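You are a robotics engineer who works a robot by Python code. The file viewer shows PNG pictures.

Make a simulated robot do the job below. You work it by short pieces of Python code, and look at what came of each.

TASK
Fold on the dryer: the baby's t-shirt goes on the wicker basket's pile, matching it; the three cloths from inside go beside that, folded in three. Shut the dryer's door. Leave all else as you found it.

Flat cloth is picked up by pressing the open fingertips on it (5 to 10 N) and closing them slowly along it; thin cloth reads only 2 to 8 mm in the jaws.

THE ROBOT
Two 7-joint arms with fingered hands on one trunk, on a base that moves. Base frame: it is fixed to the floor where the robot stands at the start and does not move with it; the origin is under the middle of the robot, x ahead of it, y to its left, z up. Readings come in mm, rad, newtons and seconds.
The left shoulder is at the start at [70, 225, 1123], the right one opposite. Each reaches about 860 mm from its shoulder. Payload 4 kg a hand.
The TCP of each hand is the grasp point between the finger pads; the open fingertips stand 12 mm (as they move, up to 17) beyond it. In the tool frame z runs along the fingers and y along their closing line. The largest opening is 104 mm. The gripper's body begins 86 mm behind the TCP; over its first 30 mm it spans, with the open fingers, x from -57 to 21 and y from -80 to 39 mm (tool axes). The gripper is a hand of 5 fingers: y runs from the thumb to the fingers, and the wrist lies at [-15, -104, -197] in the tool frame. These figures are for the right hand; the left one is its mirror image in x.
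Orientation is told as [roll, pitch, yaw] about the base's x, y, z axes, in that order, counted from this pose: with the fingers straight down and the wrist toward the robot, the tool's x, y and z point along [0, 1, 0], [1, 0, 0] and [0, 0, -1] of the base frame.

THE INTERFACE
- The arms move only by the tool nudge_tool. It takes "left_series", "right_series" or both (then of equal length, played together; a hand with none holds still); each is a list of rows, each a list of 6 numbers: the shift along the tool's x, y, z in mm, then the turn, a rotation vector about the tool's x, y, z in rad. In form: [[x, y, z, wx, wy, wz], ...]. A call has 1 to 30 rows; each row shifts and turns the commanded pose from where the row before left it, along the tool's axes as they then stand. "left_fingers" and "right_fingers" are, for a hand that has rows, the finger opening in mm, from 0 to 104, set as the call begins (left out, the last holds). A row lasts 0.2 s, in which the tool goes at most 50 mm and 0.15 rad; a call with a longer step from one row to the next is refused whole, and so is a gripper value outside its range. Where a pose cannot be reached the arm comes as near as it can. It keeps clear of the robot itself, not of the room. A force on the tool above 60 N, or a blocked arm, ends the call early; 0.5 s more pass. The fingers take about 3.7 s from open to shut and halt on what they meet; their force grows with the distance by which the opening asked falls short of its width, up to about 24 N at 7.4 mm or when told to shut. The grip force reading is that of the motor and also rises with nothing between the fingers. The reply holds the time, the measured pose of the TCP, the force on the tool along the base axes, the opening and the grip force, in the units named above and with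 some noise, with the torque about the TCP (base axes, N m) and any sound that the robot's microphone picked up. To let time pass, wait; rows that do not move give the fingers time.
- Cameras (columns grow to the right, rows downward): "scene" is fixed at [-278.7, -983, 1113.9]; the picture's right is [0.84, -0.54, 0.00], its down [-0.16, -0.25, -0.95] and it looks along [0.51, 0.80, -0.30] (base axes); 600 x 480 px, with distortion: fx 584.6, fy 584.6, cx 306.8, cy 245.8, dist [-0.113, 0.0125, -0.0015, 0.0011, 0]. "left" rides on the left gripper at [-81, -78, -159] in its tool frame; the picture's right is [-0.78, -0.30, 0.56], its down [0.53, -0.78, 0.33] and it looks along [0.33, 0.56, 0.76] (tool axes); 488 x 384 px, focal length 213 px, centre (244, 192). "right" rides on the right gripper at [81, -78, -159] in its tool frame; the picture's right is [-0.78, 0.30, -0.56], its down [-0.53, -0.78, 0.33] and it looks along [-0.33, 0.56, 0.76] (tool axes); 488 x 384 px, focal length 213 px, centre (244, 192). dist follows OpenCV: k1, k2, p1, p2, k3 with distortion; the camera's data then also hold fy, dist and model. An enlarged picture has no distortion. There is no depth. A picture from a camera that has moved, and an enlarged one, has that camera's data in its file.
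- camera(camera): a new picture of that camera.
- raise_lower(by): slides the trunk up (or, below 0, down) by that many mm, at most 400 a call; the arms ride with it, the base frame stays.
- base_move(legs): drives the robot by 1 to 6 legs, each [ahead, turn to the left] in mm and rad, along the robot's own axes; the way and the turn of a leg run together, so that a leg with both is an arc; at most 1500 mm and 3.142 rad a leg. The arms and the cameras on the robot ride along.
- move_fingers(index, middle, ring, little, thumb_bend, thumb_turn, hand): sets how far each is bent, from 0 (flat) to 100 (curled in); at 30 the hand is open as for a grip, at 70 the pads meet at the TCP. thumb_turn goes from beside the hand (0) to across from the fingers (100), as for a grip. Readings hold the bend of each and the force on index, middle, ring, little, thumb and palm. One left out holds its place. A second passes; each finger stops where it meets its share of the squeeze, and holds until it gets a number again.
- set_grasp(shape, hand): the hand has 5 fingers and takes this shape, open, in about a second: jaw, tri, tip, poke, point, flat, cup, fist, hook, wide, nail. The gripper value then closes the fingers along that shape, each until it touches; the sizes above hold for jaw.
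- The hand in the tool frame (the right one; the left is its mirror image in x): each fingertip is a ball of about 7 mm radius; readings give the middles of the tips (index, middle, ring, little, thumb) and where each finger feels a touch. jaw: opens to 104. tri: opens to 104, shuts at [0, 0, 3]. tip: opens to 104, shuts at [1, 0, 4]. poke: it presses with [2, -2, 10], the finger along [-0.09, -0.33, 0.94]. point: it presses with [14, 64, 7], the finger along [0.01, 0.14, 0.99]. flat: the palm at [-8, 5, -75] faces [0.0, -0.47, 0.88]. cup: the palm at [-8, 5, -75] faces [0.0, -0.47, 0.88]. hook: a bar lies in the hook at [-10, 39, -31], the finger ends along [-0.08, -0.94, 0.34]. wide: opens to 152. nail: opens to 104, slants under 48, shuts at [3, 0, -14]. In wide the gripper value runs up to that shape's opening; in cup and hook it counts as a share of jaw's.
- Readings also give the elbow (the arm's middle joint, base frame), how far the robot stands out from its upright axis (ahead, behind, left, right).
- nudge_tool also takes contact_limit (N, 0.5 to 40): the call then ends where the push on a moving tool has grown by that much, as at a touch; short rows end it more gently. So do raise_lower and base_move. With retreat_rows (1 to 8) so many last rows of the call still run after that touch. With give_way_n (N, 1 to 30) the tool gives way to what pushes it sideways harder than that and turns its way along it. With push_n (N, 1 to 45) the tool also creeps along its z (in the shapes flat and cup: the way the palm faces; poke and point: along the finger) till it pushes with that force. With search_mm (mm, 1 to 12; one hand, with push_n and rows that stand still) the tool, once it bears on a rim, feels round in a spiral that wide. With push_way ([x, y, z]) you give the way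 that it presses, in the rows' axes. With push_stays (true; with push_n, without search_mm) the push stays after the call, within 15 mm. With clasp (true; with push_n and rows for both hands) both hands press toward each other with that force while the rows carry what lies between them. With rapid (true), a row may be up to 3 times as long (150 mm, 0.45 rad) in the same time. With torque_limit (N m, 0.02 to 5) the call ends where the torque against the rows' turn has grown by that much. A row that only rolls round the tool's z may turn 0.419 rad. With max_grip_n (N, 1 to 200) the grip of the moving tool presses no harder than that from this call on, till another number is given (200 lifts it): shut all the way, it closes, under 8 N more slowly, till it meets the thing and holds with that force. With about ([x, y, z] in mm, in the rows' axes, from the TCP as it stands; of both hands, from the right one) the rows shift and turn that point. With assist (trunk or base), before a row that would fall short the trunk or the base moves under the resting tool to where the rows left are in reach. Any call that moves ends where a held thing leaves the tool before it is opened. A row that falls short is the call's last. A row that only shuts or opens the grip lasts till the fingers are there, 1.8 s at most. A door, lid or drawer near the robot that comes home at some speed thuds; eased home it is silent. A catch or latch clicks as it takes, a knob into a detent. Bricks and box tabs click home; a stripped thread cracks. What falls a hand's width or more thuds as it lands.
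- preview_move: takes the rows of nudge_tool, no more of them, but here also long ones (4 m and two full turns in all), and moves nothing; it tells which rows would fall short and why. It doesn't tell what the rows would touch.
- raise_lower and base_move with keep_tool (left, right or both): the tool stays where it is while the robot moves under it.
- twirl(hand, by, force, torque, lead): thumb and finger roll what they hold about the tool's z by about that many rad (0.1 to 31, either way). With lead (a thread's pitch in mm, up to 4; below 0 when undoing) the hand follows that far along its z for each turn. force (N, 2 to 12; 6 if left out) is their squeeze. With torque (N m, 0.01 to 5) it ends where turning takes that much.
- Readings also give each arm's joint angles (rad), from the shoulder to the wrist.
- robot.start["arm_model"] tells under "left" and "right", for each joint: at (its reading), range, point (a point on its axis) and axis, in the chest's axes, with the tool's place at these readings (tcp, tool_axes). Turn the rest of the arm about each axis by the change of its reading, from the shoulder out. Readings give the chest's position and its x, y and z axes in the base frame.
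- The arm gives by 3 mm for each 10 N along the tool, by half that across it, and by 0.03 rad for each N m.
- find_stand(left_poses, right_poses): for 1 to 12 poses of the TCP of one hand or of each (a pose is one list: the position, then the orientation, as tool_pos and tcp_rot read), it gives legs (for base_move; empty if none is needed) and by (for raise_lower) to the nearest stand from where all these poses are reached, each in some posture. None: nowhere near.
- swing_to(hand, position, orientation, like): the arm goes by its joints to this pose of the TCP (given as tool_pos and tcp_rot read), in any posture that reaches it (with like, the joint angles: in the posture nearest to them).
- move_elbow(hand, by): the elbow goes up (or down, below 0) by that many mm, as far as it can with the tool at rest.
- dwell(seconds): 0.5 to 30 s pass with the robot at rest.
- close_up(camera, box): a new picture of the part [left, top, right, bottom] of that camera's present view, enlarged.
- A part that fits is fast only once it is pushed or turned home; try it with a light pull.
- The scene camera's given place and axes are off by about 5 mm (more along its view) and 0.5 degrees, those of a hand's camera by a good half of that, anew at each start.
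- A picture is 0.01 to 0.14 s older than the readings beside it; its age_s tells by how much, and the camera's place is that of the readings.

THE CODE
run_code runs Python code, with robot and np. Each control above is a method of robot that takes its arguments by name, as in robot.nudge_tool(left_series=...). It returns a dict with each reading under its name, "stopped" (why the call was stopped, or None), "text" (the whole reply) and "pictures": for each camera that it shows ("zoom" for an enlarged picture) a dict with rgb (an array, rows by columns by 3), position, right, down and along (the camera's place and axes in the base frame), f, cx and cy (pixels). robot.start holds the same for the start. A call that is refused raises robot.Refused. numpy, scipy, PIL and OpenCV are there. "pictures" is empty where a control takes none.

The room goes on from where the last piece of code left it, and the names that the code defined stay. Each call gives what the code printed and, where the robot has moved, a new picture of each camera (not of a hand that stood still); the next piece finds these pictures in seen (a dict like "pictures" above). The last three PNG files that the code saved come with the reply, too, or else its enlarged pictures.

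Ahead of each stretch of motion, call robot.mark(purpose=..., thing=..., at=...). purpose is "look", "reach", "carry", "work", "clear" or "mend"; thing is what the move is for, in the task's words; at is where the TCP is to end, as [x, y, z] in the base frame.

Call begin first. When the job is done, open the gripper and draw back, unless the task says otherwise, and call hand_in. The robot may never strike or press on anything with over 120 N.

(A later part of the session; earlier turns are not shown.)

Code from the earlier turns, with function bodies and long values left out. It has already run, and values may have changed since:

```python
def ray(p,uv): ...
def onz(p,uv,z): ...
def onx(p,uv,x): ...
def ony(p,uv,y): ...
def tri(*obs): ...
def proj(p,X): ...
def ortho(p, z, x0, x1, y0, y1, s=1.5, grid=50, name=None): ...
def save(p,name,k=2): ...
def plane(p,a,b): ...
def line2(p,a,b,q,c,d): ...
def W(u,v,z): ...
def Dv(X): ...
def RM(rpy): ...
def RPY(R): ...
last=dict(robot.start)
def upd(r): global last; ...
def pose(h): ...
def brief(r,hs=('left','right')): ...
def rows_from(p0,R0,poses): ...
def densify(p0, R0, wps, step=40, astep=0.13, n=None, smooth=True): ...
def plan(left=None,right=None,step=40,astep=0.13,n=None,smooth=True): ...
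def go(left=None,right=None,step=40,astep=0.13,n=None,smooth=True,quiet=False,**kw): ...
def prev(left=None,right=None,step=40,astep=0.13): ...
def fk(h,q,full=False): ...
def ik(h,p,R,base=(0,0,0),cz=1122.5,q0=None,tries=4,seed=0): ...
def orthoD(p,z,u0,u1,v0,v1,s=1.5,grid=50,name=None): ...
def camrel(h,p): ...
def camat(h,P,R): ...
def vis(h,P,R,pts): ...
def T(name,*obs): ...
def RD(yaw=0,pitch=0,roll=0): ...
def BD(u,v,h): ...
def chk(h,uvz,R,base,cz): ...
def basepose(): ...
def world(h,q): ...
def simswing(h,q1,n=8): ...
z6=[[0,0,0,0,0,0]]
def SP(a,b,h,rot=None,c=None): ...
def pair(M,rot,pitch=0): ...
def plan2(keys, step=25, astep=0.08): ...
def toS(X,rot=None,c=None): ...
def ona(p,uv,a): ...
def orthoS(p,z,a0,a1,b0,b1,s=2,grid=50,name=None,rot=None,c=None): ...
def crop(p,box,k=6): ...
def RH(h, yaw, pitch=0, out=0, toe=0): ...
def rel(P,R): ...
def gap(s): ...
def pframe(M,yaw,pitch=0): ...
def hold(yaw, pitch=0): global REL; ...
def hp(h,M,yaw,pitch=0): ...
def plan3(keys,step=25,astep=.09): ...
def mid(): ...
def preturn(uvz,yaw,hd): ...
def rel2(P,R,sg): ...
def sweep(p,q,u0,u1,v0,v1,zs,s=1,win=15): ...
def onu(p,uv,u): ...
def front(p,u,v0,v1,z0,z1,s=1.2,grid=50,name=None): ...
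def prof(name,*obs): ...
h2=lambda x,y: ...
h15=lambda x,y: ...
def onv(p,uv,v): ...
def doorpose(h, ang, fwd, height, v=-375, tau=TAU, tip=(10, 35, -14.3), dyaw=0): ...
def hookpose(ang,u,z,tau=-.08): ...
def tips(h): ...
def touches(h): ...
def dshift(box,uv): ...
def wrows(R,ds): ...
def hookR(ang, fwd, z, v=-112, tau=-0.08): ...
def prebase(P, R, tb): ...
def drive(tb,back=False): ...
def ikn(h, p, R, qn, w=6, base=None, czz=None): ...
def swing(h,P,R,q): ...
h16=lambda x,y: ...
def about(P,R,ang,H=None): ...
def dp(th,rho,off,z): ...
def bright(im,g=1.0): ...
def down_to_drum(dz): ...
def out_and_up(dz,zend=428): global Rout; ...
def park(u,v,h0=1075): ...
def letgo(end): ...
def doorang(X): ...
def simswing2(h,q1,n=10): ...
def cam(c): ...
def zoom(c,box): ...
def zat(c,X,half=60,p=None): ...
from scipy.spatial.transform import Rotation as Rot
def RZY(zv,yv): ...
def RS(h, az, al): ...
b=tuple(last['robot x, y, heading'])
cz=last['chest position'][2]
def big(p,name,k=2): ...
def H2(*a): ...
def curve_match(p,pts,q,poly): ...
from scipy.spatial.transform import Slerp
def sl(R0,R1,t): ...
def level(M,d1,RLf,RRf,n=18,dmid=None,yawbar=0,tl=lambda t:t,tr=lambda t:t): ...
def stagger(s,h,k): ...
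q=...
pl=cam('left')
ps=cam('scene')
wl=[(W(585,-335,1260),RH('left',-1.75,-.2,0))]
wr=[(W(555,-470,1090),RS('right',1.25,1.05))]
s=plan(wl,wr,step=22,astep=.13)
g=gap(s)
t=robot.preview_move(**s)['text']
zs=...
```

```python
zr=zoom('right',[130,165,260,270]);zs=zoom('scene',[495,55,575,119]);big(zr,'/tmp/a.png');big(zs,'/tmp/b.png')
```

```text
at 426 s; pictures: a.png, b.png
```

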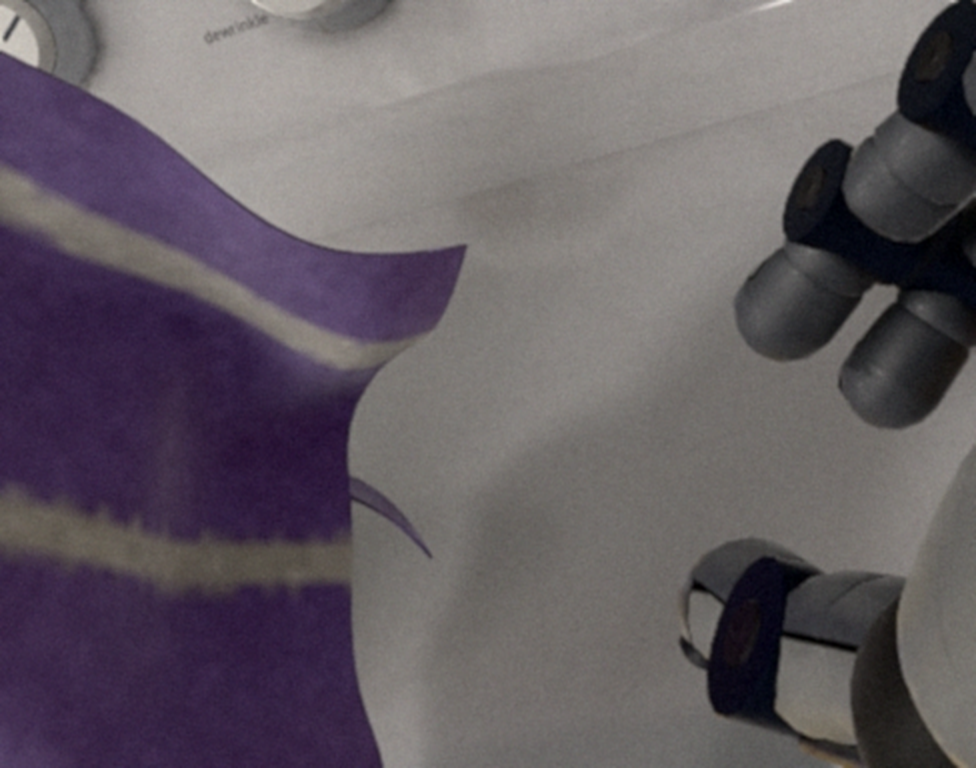

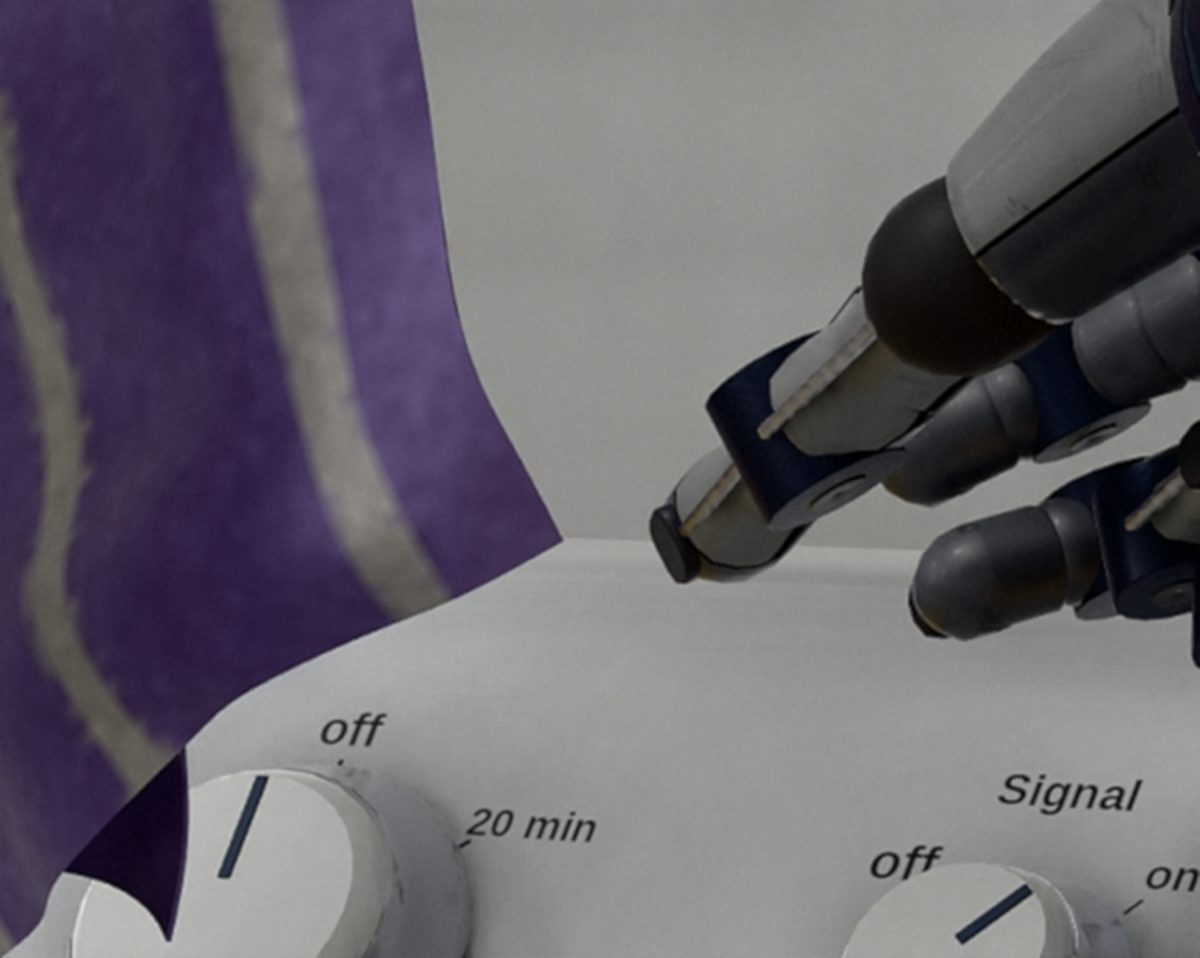

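```python
O=T('O',(zr,H2(467,245)),(zs,H2(565,540)))
T('s1a',(zr,H2(432,332)),(zs,H2(455,597)));T('s1b',(zr,H2(400,352)),(zs,H2(392,623)))
T('s2a',(zr,H2(351,545)),(zs,H2(175,752)));T('s2b',(zr,H2(352,583)),(zs,H2(132,795)))
T('C',(zr,H2(433,558)),(zs,H2(170,940)))
curve_match(zs,[(565,540),(525,465),(470,360),(443,250),(425,100)],zr,[(467,245),(420,252),(370,254),(320,246),(270,228),(220,190),(150,132),(80,90),(0,52)])
print(tips('right'))
for t in tips('right')[[0,1,4]]: print(proj(zs,W(*t))*2,proj(zr,W(*t))*2)
```

```text
O D [ 637.1 -388.5 1072.1] [1.4, 1.4]
s1a D [ 625.3 -379.2 1064.9] [0.9, 0.9]
s1b D [ 626.2 -369.8 1061.2] [0.6, 0.6]
s2a D [ 597.9 -354.7 1044.8] [0.3, 0.3]
s2b D [ 593.7 -351.6 1039. ] [0.5, 0.5]
C D [ 609.7 -351.3 1018.6] [1.1, 1.1]
(565, 540) [ 637.4 -387.  1072.5] [0.1, 0.1]
(525, 465) [ 629.  -384.2 1082.4] [0.0, 0.0]
(470, 360) [ 622.2 -378.3 1095.9] [0.1, 0.1]
(443, 250) [ 622.5 -372.5 1110. ] [0.0, 0.0]
(425, 100) [ 625.8 -366.2 1129.1] [0.1, 0.1]
[[ 574.6 -469.1 1095.9]
 [ 572.1 -477.6 1080.6]
 [ 530.  -526.8 1095.8]
 [ 524.8 -535.1 1089.4]
 [ 537.2 -461.4 1089.7]]
[[994.689 373.483]] [[795.872 339.305]]
[[1038.733  505.566]] [[900.349 404.022]]
[[788.686 430.345]] [[748.855 635.832]]
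at 426 s; pictures: none, as the robot has not moved
```

```python
def fixcam(p,pairs):
    # turn the camera a little so that known points fall on their pixels; gives the turn in the camera's own axes
    B_=np.array([p['right'],p['down'],p['along']],float)
    a=np.array([[(uv[0]-p['cx'])/p['f'],(uv[1]-p['cy'])/p['f'],1] for X,uv in pairs]);a/=np.linalg.norm(a,axis=1)[:,None]
    c=np.array([B_@(np.array(X)-p['position']) for X,uv in pairs]);c/=np.linalg.norm(c,axis=1)[:,None]
    w=np.cross(a,c).mean(0);return B_.T@w
def turned(p,w):
    q=dict(p);Rr=Rot.from_rotvec(w).as_matrix()
    for k in('right','down','along'): q[k]=Rr@np.array(p[k],float)
    return q
tp=tips('right')
WS=fixcam(zs,[(W(*tp[0]),H2(922,462)),(W(*tp[1]),H2(965,585)),(W(*tp[4]),H2(722,522))]);print(WS)
wr_=fixcam(zr,[(W(*tp[0]),H2(785,310)),(W(*tp[1]),H2(890,378)),(W(*tp[4]),H2(740,598))]);print(wr_)
zs1=turned(zs,WS);zr1=turned(zr,wr_*.8)
O=T('O',(zr1,H2(467,245)),(zs1,H2(565,540)))
T('s1a',(zr1,H2(432,332)),(zs1,H2(455,597)));T('s1b',(zr1,H2(400,352)),(zs1,H2(392,623)))
T('s2a',(zr1,H2(351,545)),(zs1,H2(175,752)))
T('C',(zr1,H2(433,558)),(zs1,H2(170,940)))
curve_match(zs1,[(565,540),(525,465),(470,360),(443,250),(425,100)],zr1,[(467,245),(420,252),(370,254),(320,246),(270,228),(220,190),(150,132),(80,90),(0,52)])
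```

```text
[ 0.005 -0.008 -0.006]
[-0.009  0.018  0.005]
O D [ 617.1 -404.3 1084.5] [0.3, 0.3]
s1a D [ 606.9 -394.9 1077.2] [0.4, 0.4]
s1b D [ 607.8 -386.  1073.6] [0.6, 0.6]
s2a D [ 583.1 -370.  1057. ] [0.4, 0.4]
C D [ 594.5 -366.5 1031.6] [0.0, 0.0]
(565, 540) [ 617.1 -404.3 1084.5] [0.3, 0.3]
(525, 465) [ 608.6 -402.2 1093.9] [0.1, 0.1]
(470, 360) [ 601.3 -396.5 1107.2] [0.0, 0.0]
(443, 250) [ 600.4 -391.7 1120.9] [0.0, 0.0]
(425, 100) [ 604.  -385.1 1139.7] [0.0, 0.0]
at 426 s; pictures: none, as the robot has not moved
```

```python
RRa=RS('right',2.1,1.05)
wr=[(W(600,-468,1095),RS('right',1.7,1.05)),(W(624,-436,1098),RRa)]
s=plan([pose('left')],wr,step=20,astep=.12);g=gap(s);print(len(s['left_series']),g);t=robot.preview_move(right_series=s['right_series'])['text'];print(t[:200])
if g.min()>10 and t.startswith('every'):
    r=upd(robot.nudge_tool(right_series=s['right_series'],right_fingers=28));brief(r,['right']);print(last['left_fingertips'],last['right_joint angles'])
    zr=zoom('right',[160,160,300,272]);zs=zoom('scene',[495,50,575,114]);big(zr,'/tmp/a.png');big(zs,'/tmp/b.png')
    print(tips('right'))
```

```text
8 [167. 166. 165. 164. 162. 157. 152. 148.]
every row is in reach
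right fingertips at the last pose, as now bent (base frame): [[702.0, -294.0, 1104.0], [708.0, -301.0, 1088.0], [728.0, -362.0, 1104.0], [734.0, -371.0, 1096.0], [678.0, -322.0, 
t 427.9 stopped None
right [ 693.4 -312.3 1097.6] D [ 623.3 -435.8 1097.6] [ 1.052 -0.003  0.717] F [1.4, 0.0, 3.6] open 27.9 grip 0.1 ff [0.1, 0.0, 0.0, 0.1, 0.0, 0.0] elb [526.0, -684.0, 1343.0]
[[-3.5, -0.8, 2.8], [9.7, -3.2, -57.7], [25.8, -3.9, -65.5], [36.7, -5.3, -70.6], [7.1, -2.9, 3.5]] [1.948, 0.646, -2.513, 1.358, 0.541, 0.738, 2.384]
[[ 637.8 -418.2 1103.5]
 [ 642.  -425.8 1087.6]
 [ 649.1 -491.8 1102.7]
 [ 651.9 -501.1 1096.2]
 [ 603.6 -444.6 1096.5]]
at 428 s; pictures: scene, right, a.png, b.png
```

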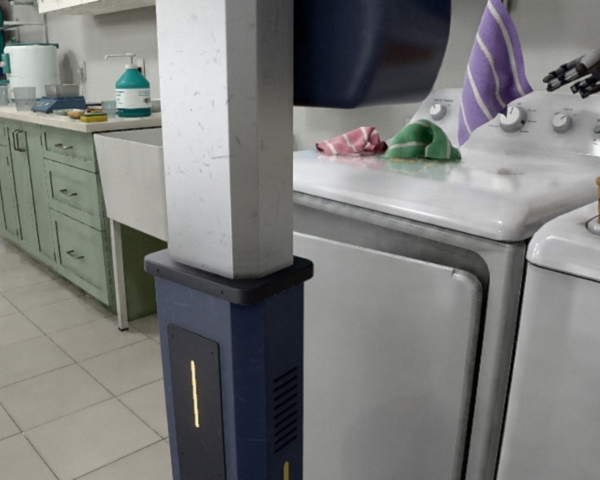

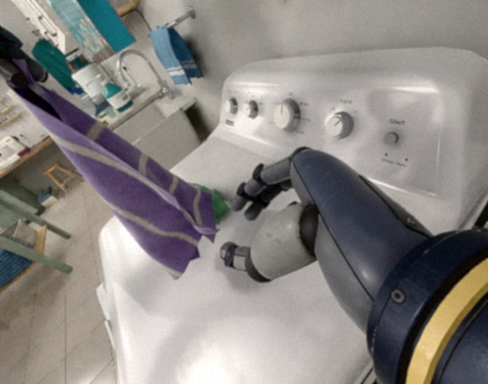

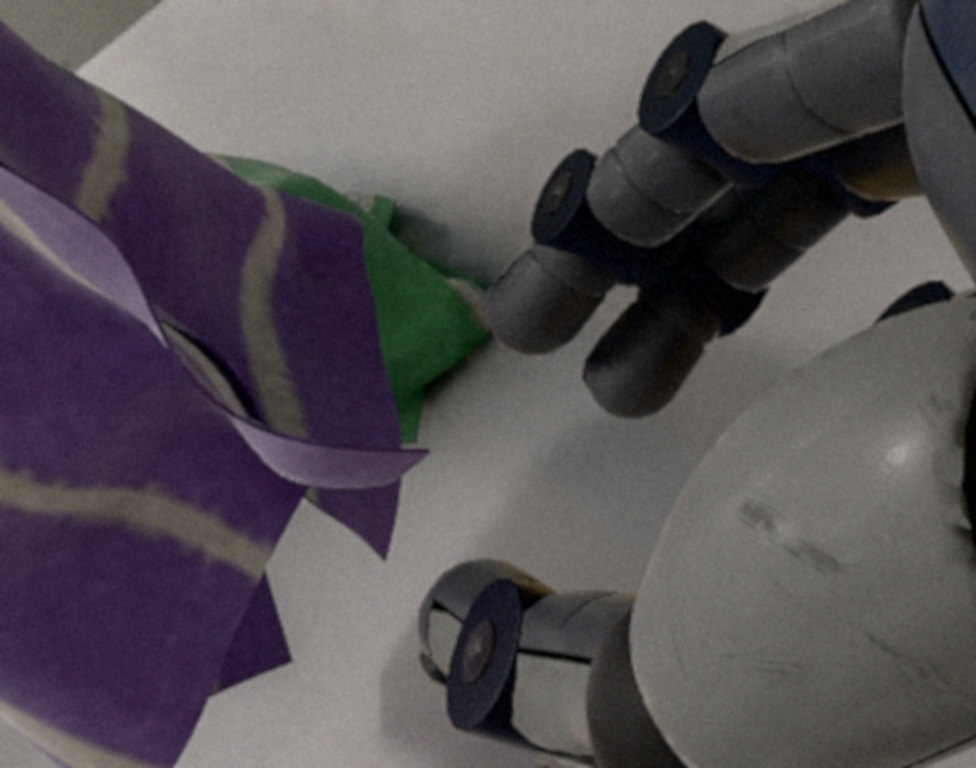

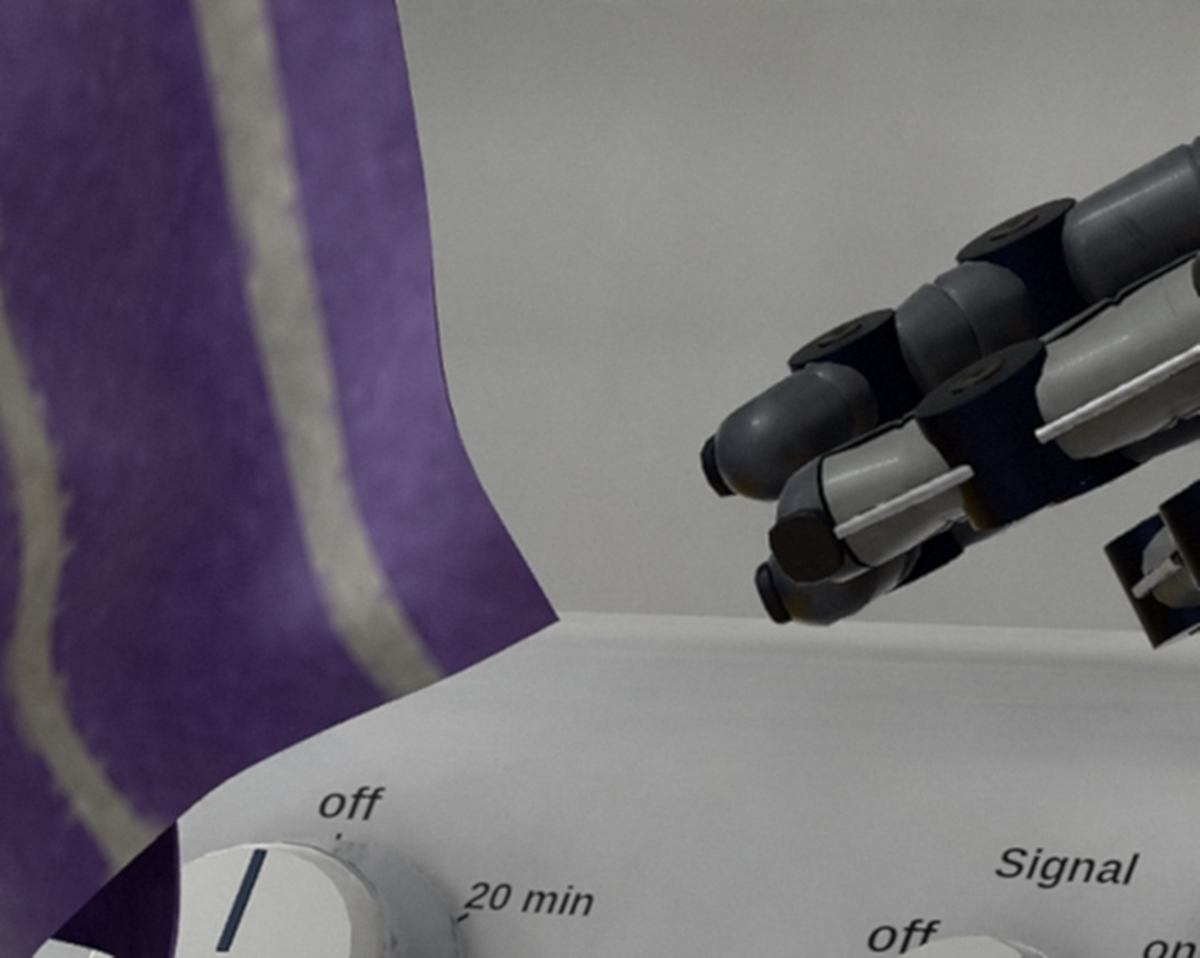

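```python
tp=tips('right')
w1=fixcam(zs,[(W(*tp[0]),H2(768,447)),(W(*tp[1]),H2(823,575)),(W(*tp[4]),H2(830,520))]);print(w1)
w2=fixcam(zr,[(W(*tp[0]),H2(535,307)),(W(*tp[1]),H2(632,370)),(W(*tp[4]),H2(475,615))]);print(w2)
zs1=turned(zs,w1);zr1=turned(zr,w2*.9)
O=T('O',(zr1,H2(429,452)),(zs1,H2(560,620)))
T('C',(zr1,H2(386,560)),(zs1,H2(165,1015)))
curve_match(zs1,[(520,545),(465,445),(438,330),(420,170)],zr1,[(429,452),(380,448),(320,441),(270,430),(230,412),(190,372),(160,335),(135,280),(100,230),(0,165)])
curve_match(zs1,[(445,677),(392,700)],zr1,[(429,452),(400,478),(370,488),(330,488),(290,478),(255,450)])
```

```text
[ 0.005 -0.007 -0.005]
[-0.017  0.001  0.001]
O D [ 614.8 -403.9 1082.3] [0.2, 0.2]
C D [ 597.2 -364.  1029.1] [0.9, 0.9]
(520, 545) [ 607.6 -401.  1091.7] [0.0, 0.0]
(465, 445) [ 599.4 -395.9 1104.3] [0.0, 0.0]
(438, 330) [ 598.4 -390.9 1118.8] [0.0, 0.0]
(420, 170) [ 602.8 -383.9 1138.8] [0.0, 0.0]
(445, 677) [ 605.7 -393.6 1074.8] [0.0, 0.0]
(392, 700) [ 603.2 -387.7 1071.7] [0.0, 0.0]
at 428 s; pictures: none, as the robot has not moved
```

```python
r=go(right=[(W(598.5,-389.5,1090),RRa)],step=14)
r=upd(robot.nudge_tool(right_series=z6*6,right_fingers=0));brief(r,['right']);print(last['right_fingertips'],last['left_fingertips'],last['left_grip_force'],last['right_joint angles'])
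zr=zoom('right',[160,160,300,272]);zs=zoom('scene',[485,50,565,114]);big(zr,'/tmp/a.png');big(zs,'/tmp/b.png',1)
```

```text
t 429.8 stopped None
right [ 661.3 -271.7 1089.9] D [ 599.3 -389.9 1089.9] [1.049 0.005 0.716] F [2.3, -0.3, 2.8] open 27.9 grip 0.1 ff [0.0, 0.0, 0.0, 0.0, 0.1, 0.0] elb [530.0, -690.0, 1322.0]
t 433.0 stopped None
right [ 661.6 -271.6 1089.9] D [ 599.6 -389.9 1089.9] [1.049 0.005 0.716] F [1.7, 0.0, 3.1] open 0.0 grip 23.7 ff [0.0, 0.0, 0.0, 0.0, 0.0, 0.1] elb [530.0, -690.0, 1322.0]
[[9.2, 4.9, 4.0], [-10.6, -5.2, 0.6], [-25.0, -5.2, -65.2], [-36.7, -5.7, -71.4], [1.6, -4.8, 3.0]] [[-2.5, -1.1, 2.4], [9.7, -3.2, -57.7], [25.8, -3.9, -65.5], [36.7, -5.3, -70.6], [7.1, -2.9, 3.5]] 24.2 [1.861, 0.679, -2.311, 1.473, 0.353, 0.546, 2.501]
at 433 s; pictures: scene, right, a.png, b.png
```

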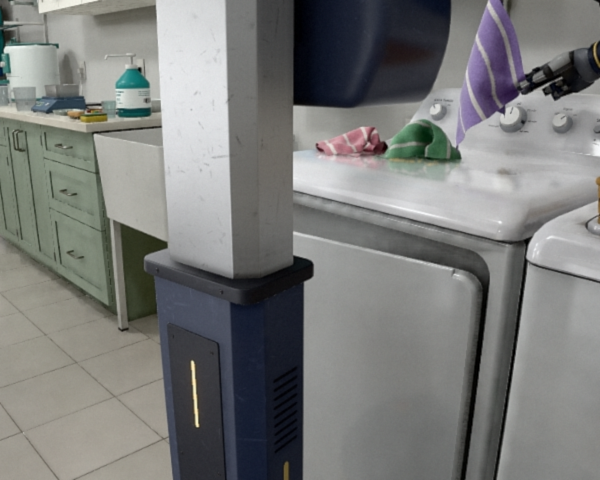

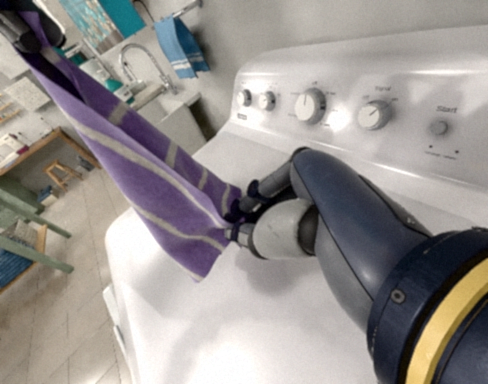

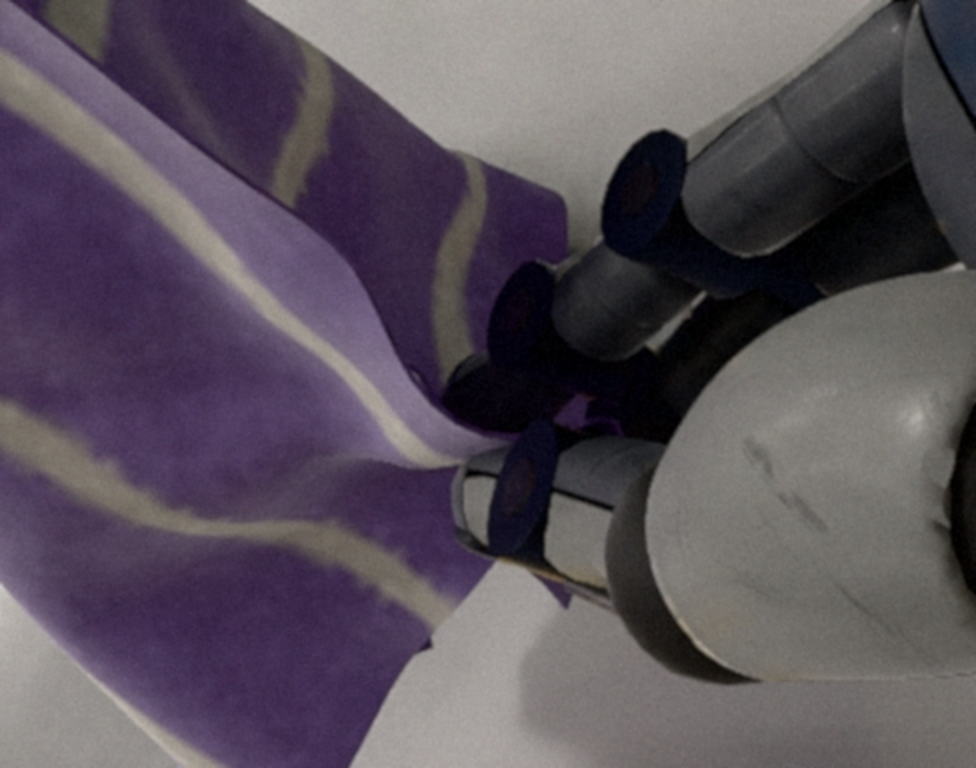

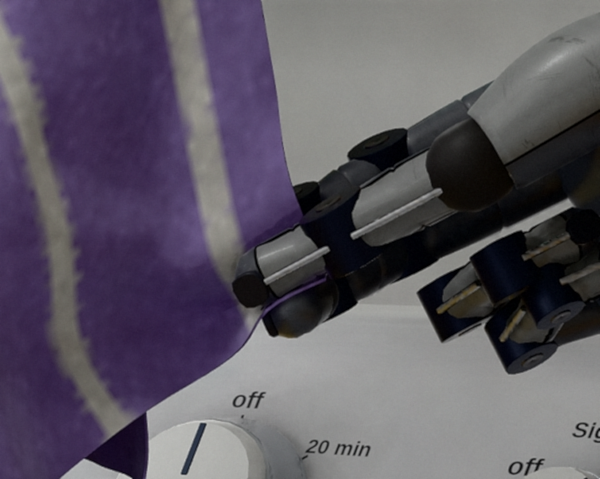

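```python
s=level(W(560,-385,1195),176,RH('left',-1.3,-.15,0),RH('right',.35,-.1,.4),n=14)
g=gap(s);print(g,np.linalg.norm(np.array(s['right_series'])[:,3:],axis=1).max());t=robot.preview_move(**s)['text'];print(t[:300])
```

```text
[106. 110. 115. 121. 120. 117. 115. 111. 106. 102.  99.  98.  97.  97.] 0.061204353479356134
right hand would fall short: row 9, 10, 11, 12, 13, 14 (row 9: joint 3, 7 at its end (1 is at the shoulder); short by 14.0 mm and 0.07 rad; another posture of the arm reaches the last pose; with assist the robot looks for a place from which the rows are in reach)
left fingertips at the last pose, as
at 433 s; pictures: scene
```

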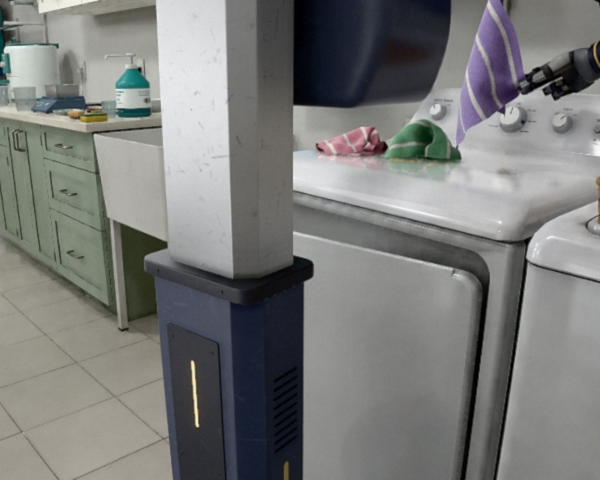

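```python
def tryR(Rf,via=None):
    P0,R0=pose('right')
    w=[(W(585,-440,1130),sl(R0,Rf,.5) if via is None else via),(W(560,-473,1195),Rf),(W(540,-473,1150),Rf),(W(620,-473,1080),Rf),(W(540,-473,1000),Rf),(W(620,-473,950),Rf)]
    t=robot.preview_move(right_series=rows_from(P0,R0,densify(P0,R0,w,n=30)))['text'];return t.split('\n')[0][:170]
for yaw,pit,out in[(.5,0,.7),(.2,0,.7),(0,-.1,.6),(-.2,-.1,.6),(.5,.2,.6),(.8,0,.6),(0,-.1,.4),(.3,-.3,.6)]:
    print(yaw,pit,out,tryR(RH('right',yaw,pit,out)))
```

```text
0.5 0 0.7 right hand would fall short: row 10 (row 10: joint 3, 7 at its end (1 is at the shoulder); short by 7.0 mm and 0.017 rad; another posture of the arm reaches the last pose
0.2 0 0.7 right hand would fall short: row 6, 7, 8, 9 (row 6: joint 3, 7 at its end (1 is at the shoulder); short by 7.0 mm and 0.017 rad; another posture of the arm reaches the la
0 -0.1 0.6 right hand would fall short: row 7, 8, 9, 10, 11 (row 7: joint 3, 7 at its end (1 is at the shoulder); short by 15.0 mm and 0.07 rad; another posture of the arm reaches t
-0.2 -0.1 0.6 right hand would fall short: row 7, 8, 9, 10, 11, 12, 13 (row 7: joint 3, 7 at its end (1 is at the shoulder); short by 13.0 mm and 0.07 rad; another posture of the arm r
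0.5 0.2 0.6 right hand would fall short: row 7, 8, 9 (row 7: joint 3, 7 at its end (1 is at the shoulder); short by 10.0 mm and 0.035 rad; another posture of the arm reaches the last
0.8 0 0.6 every row is in reach
0 -0.1 0.4 right hand would fall short: row 6, 7, 8, 9, 10, 11, 12, 13 (row 6: joint 3, 7 at its end (1 is at the shoulder); short by 7.0 mm and 0.035 rad; another posture of the ar
0.3 -0.3 0.6 right hand would fall short: row 9, 10, 12 (row 9: joint 3, 7 at its end (1 is at the shoulder); short by 17.0 mm and 0.07 rad; another posture of the arm reaches the las
at 433 s; pictures: scene
```

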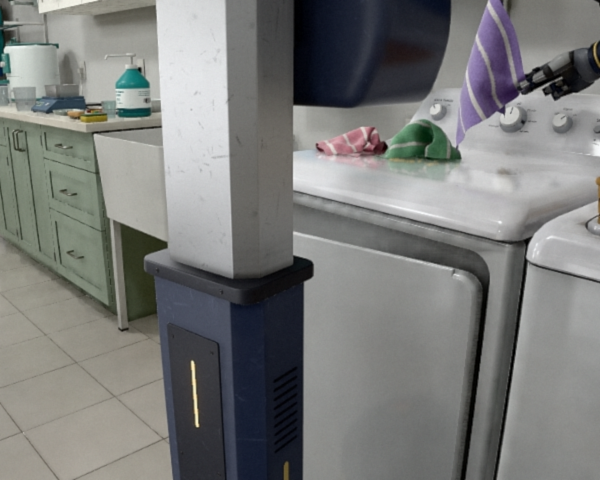

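```python
for az,al in[(1.3,1.05),(1.5,1.05),(1.5,.9),(1.1,1.0)]:
  for yaw,pit,out in[(0,-.1,.4),(.3,-.1,.4)]:
    print(az,al,yaw,pit,out,tryR(RH('right',yaw,pit,out),RS('right',az,al)))
```

```text
1.3 1.05 0 -0.1 0.4 every row is in reach
1.3 1.05 0.3 -0.1 0.4 every row is in reach
1.5 1.05 0 -0.1 0.4 every row is in reach
1.5 1.05 0.3 -0.1 0.4 every row is in reach
1.5 0.9 0 -0.1 0.4 every row is in reach
1.5 0.9 0.3 -0.1 0.4 every row is in reach
1.1 1.0 0 -0.1 0.4 every row is in reach
1.1 1.0 0.3 -0.1 0.4 every row is in reach
at 433 s; pictures: scene
```

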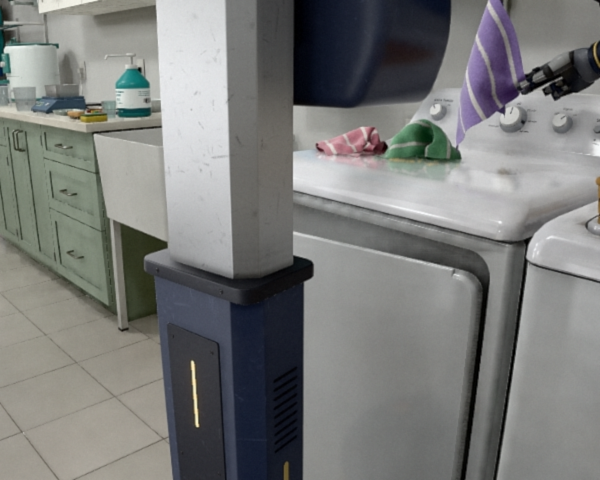

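```python
def level2(M,d1,RLs,RRs,n=16,sag=12,yawbar=0):
    (PL,RL0),(PR,RR0)=pose('left'),pose('right')
    def ori(R0,ks,t):
        ts=[0]+[k[0] for k in ks];return Slerp(ts,Rot.from_matrix([R0]+[k[1] for k in ks]))(min(t,ts[-1])).as_matrix()
    M0=(PL+PR)/2;e0=PL-PR;d0=np.linalg.norm(e0);e0=e0/d0;e1=W(-np.sin(yawbar),np.cos(yawbar),0)
    ax=np.cross(e0,e1);an=np.arctan2(np.linalg.norm(ax),e0@e1);ax/=np.linalg.norm(ax)
    L=[];Rr=[]
    for k in range(1,n+1):
        t0=k/n;t=.5*t0+.5*(3*t0*t0-2*t0**3)
        e=Rot.from_rotvec(ax*an*t).apply(e0);d=d0+(d1-d0)*t-sag*np.sin(np.pi*t)**.7 if t<1 else d1;m=M0+(M-M0)*t
        L.append((m+e*d/2,ori(RL0,RLs,t0)));Rr.append((m-e*d/2,ori(RR0,RRs,t0)))
    return {'left_series':rows_from(PL,RL0,L),'right_series':rows_from(PR,RR0,Rr)}
s=level2(W(560,-385,1190),174,[(1,RH('left',-1.3,-.15,0))],[(.45,RS('right',1.5,.9)),(1,RH('right',.1,-.1,.4))],n=15)
g=gap(s);print(g,np.linalg.norm(np.array(s['right_series'])[:,3:],axis=1).max());t=robot.preview_move(**s)['text'];print(t[:100])
if g.min()>10 and t.startswith('every'):
    robot.mark(purpose='work',thing='purple cloth',at=W(560,-472,1190).tolist())
    r=upd(robot.nudge_tool(**s,max_grip_n=14));brief(r);print(last['right_fingertips'],last['left_fingertips'],last['right_joint angles'])
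    zs=zoom('scene',[400,0,600,180]);big(zs,'/tmp/c.png',2)
    big(cam('left'),'/tmp/a.png');big(cam('right'),'/tmp/b.png')
```

```text
[103. 105. 109. 114. 120. 121. 120. 119. 117. 115. 112. 109. 107. 105. 105.] 0.09142843325628851
every row is in reach
left fingertips at the last pose, as now bent (base frame): [[602.0, -189.0, 1
t 436.6 stopped None
left [ 605.1 -188.5 1190.1] D [ 559.5 -297.7 1190.1] [ 0.    -0.152 -1.11 ] F [-0.6, 2.0, 2.2] open 0.0 grip 13.8 ff [0.1, 0.0, 0.0, 0.1, 0.0, 0.0] elb [308.0, 56.0, 1232.0]
right [ 636.3 -359.7 1190.2] D [ 558.3 -471.7 1190.2] [ 0.398 -0.105  0.286] F [0.2, -2.4, 0.6] open 0.0 grip 14.1 ff [0.1, 0.1, 0.0, 0.0, 0.0, 0.0] elb [434.9, -755.0, 1449.0]
[[8.9, 8.1, 5.5], [-9.1, -5.9, 0.8], [-25.3, -4.1, -65.8], [-36.7, -5.7, -71.4], [3.7, -4.2, 2.8]] [[-2.3, -0.2, 2.9], [9.7, -3.2, -57.7], [25.8, -3.9, -65.5], [36.7, -5.3, -70.6], [7.1, -3.4, 2.7]] [2.553, 0.791, -2.456, 2.087, 1.368, -0.593, 1.567]
at 438 s; pictures: scene, right, left, c.png, a.png, b.png
```

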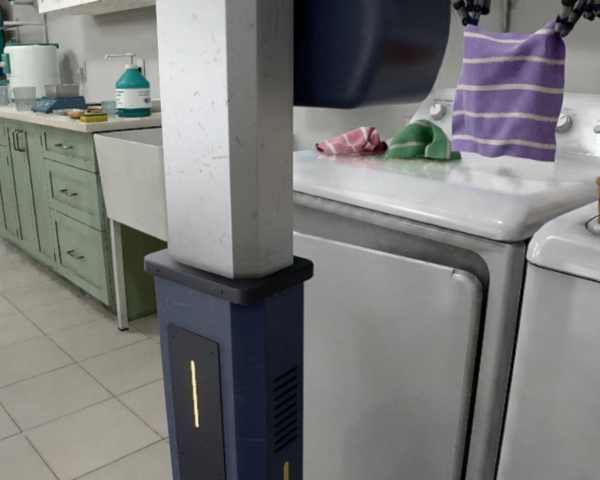

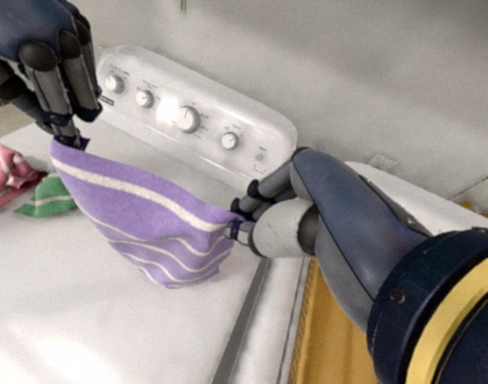

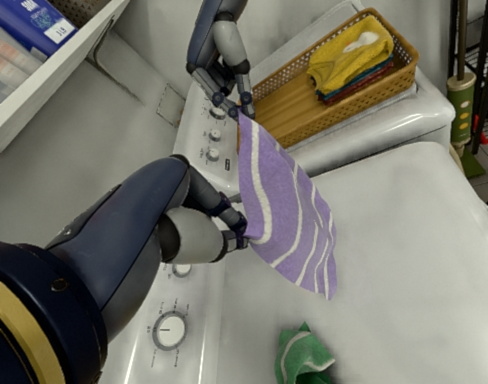

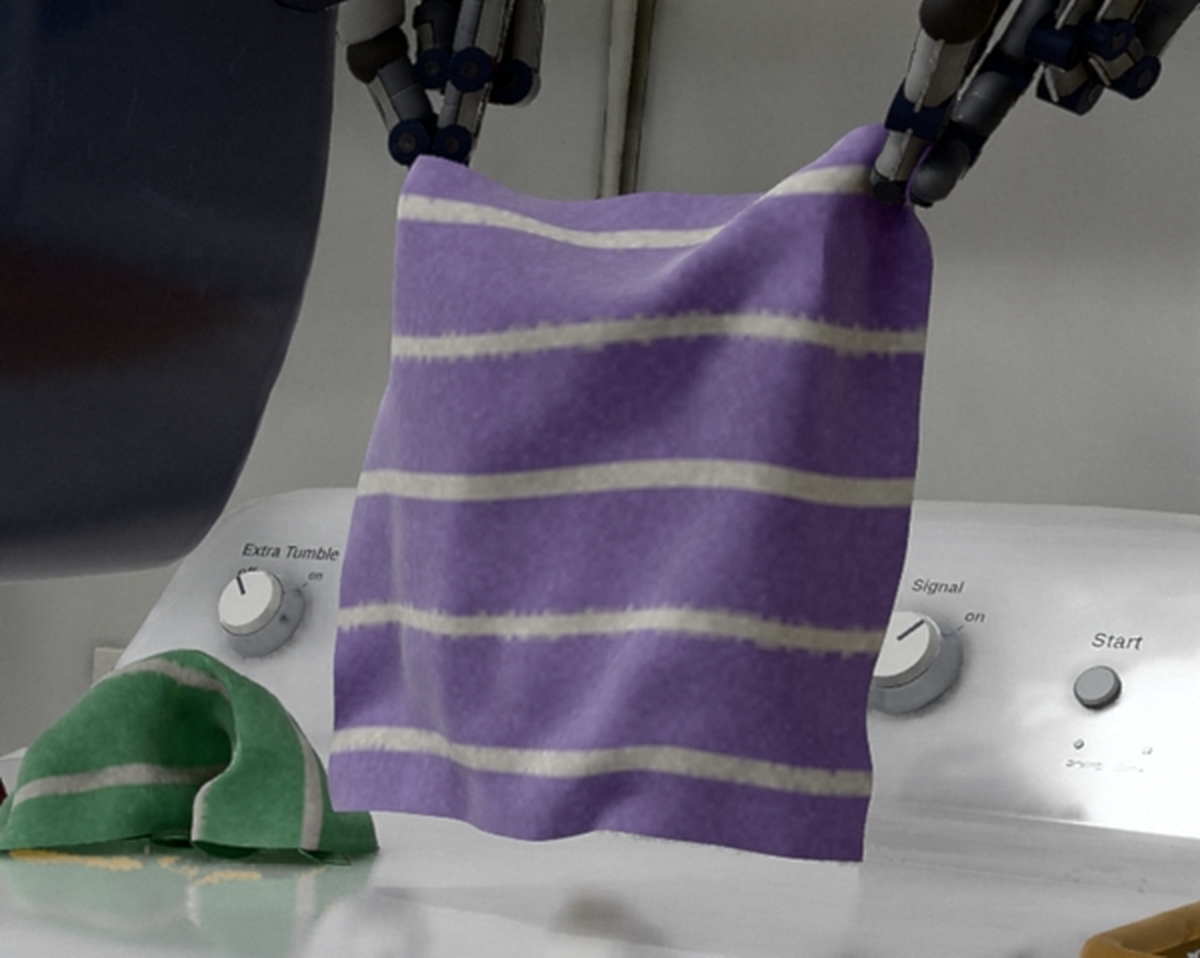

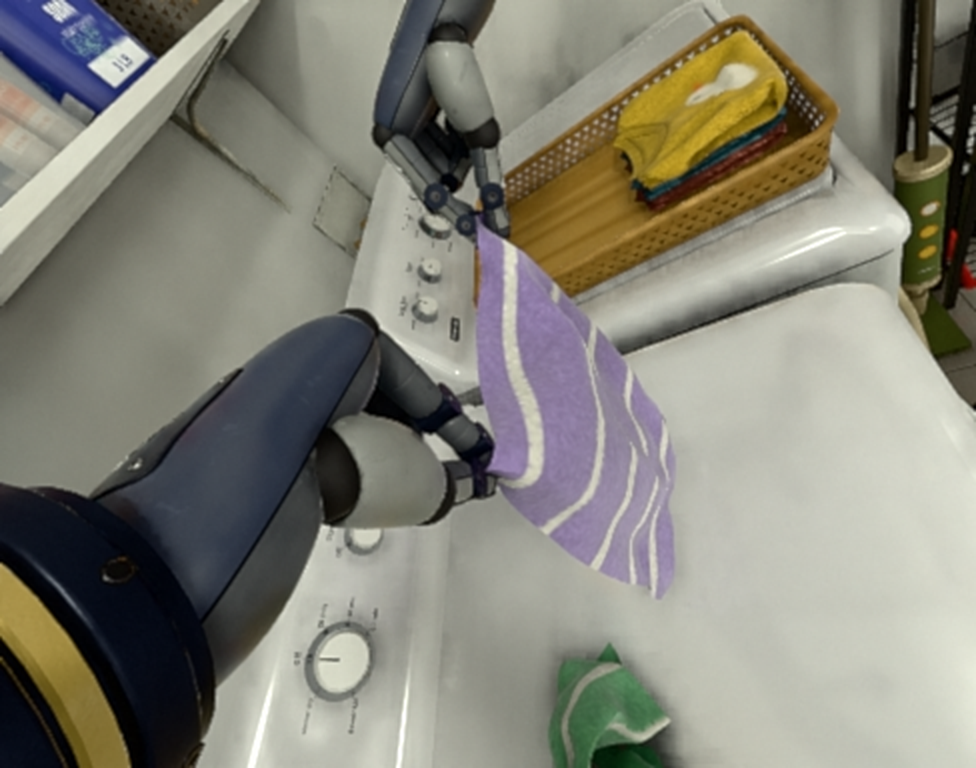

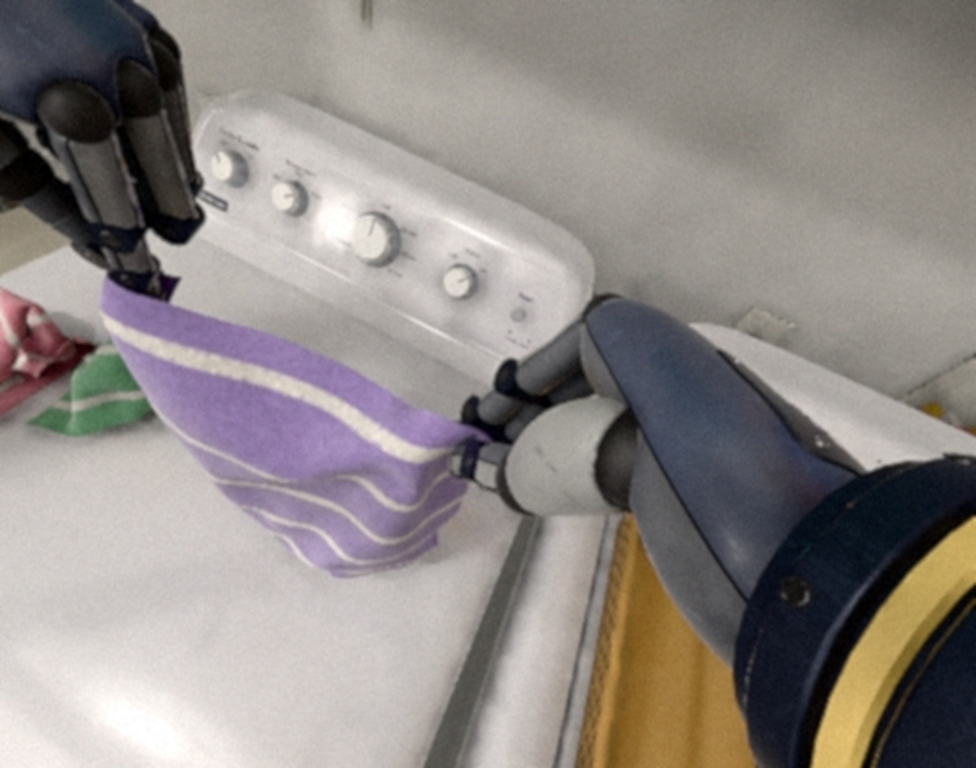

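```python
WS=(WS+w1)/2
zs=turned(zoom('scene',[440,10,580,170]),WS);big(zs,'/tmp/c.png',2)
zl=zoom('left',[220,95,420,305]);big(zl,'/tmp/a.png')
zr=zoom('right',[40,120,260,300]);big(zr,'/tmp/b.png')
```

```text
at 438 s; pictures: c.png, a.png, b.png
```

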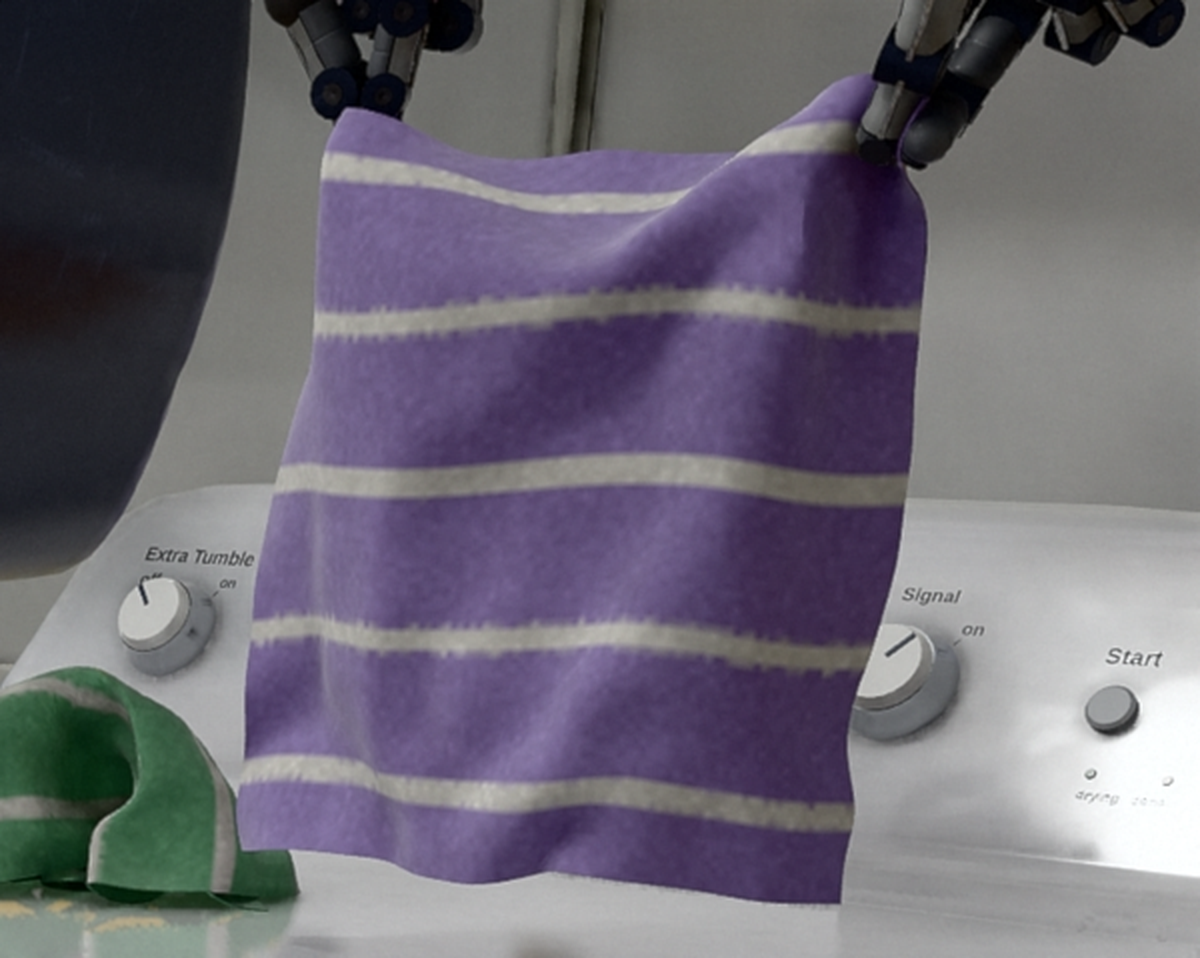

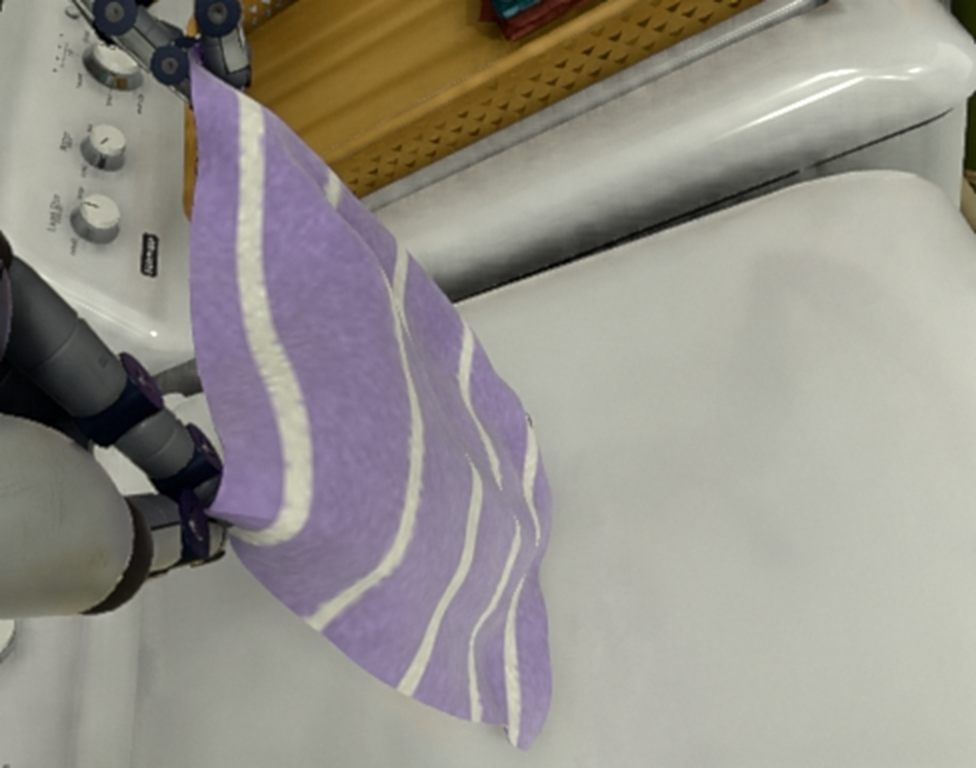

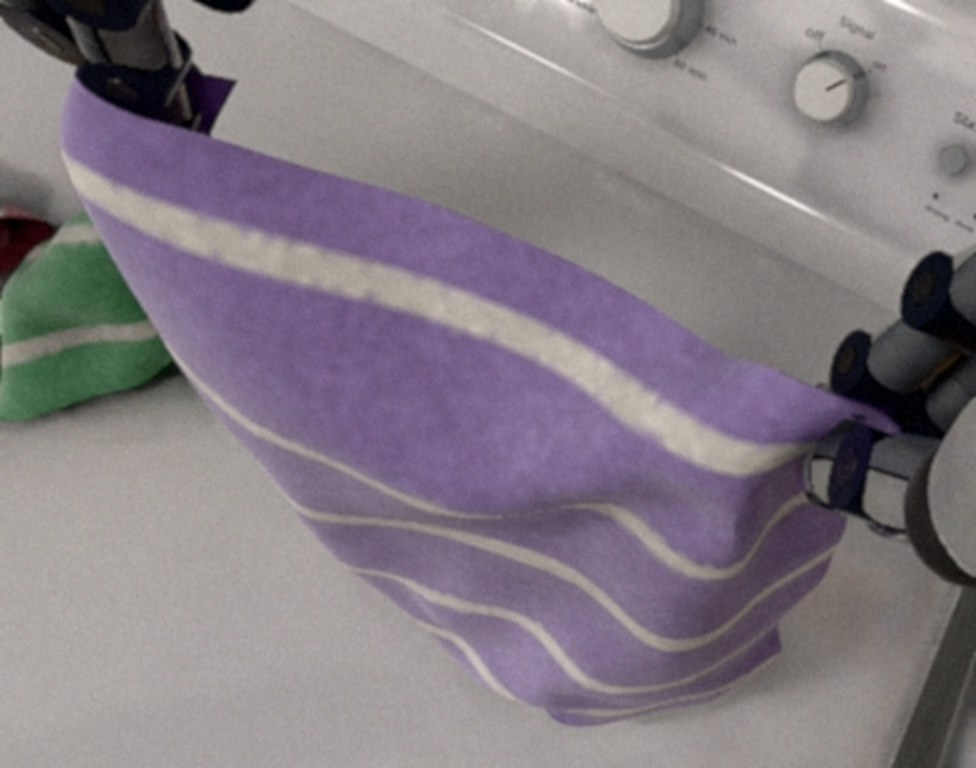

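```python
pts=[T('L s2',(zl,H2(314,625)),(zs,H2(314,325))),T('L s3',(zl,H2(405,692)),(zs,H2(277,480))),T('L s4',(zl,H2(476,720)),(zs,H2(251,632))),T('L s5',(zl,H2(514,742)),(zs,H2(241,772)))]
print([np.linalg.norm(a-c).round(1) for a,c in zip(pts,pts[1:])])
C_=T('C',(zl,H2(503,728)),(zs,H2(243,850)))
B_=T('B',(zr,H2(781,650)),(zs,H2(840,903)))
T('B',(zl,H2(528,417)),(zs,H2(840,903)))
T('R s2',(zl,H2(334,175)),(zs,H2(918,320)));T('R s3',(zl,H2(402,250)),(zs,H2(906,490)))
print(tips('left')[[0,4]],tips('right')[[0,1,4]])
for uv in[(347,108),(865,75),(560,155)]: print(Dv(onu(zs,H2(*uv),555)).round())
```

```text
L s2 D [ 566.  -279.2 1136.3] [0.7, 0.7]
L s3 D [ 563.9 -269.6 1085.4] [0.3, 0.3]
L s4 D [ 560.  -266.9 1034.8] [0.2, 0.2]
L s5 D [ 563.1 -265.1  986.5] [0.1, 0.1]
[np.float64(51.8), np.float64(50.8), np.float64(48.5)]
C D [ 571.3 -269.4  960.3] [5.7, 5.7]
B D [ 593.1 -470.4  960.1] [2.1, 2.1]
B D [ 552.7 -454.7  948.1] [32.3, 32.3]
R s2 D [ 556.8 -476.3 1125.8] [12.0, 12.0]
R s3 D [ 554.2 -474.4 1074.9] [17.9, 17.9]
[[ 557.4 -298.6 1187.2]
 [ 565.5 -292.9 1186.9]] [[ 565.5 -460.6 1189.4]
 [ 553.7 -480.3 1185.3]
 [ 553.9 -467.7 1188.6]]
[ 555. -291. 1203.]
[ 555. -461. 1203.]
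[ 555. -368. 1185.]
at 438 s; pictures: none, as the robot has not moved
```

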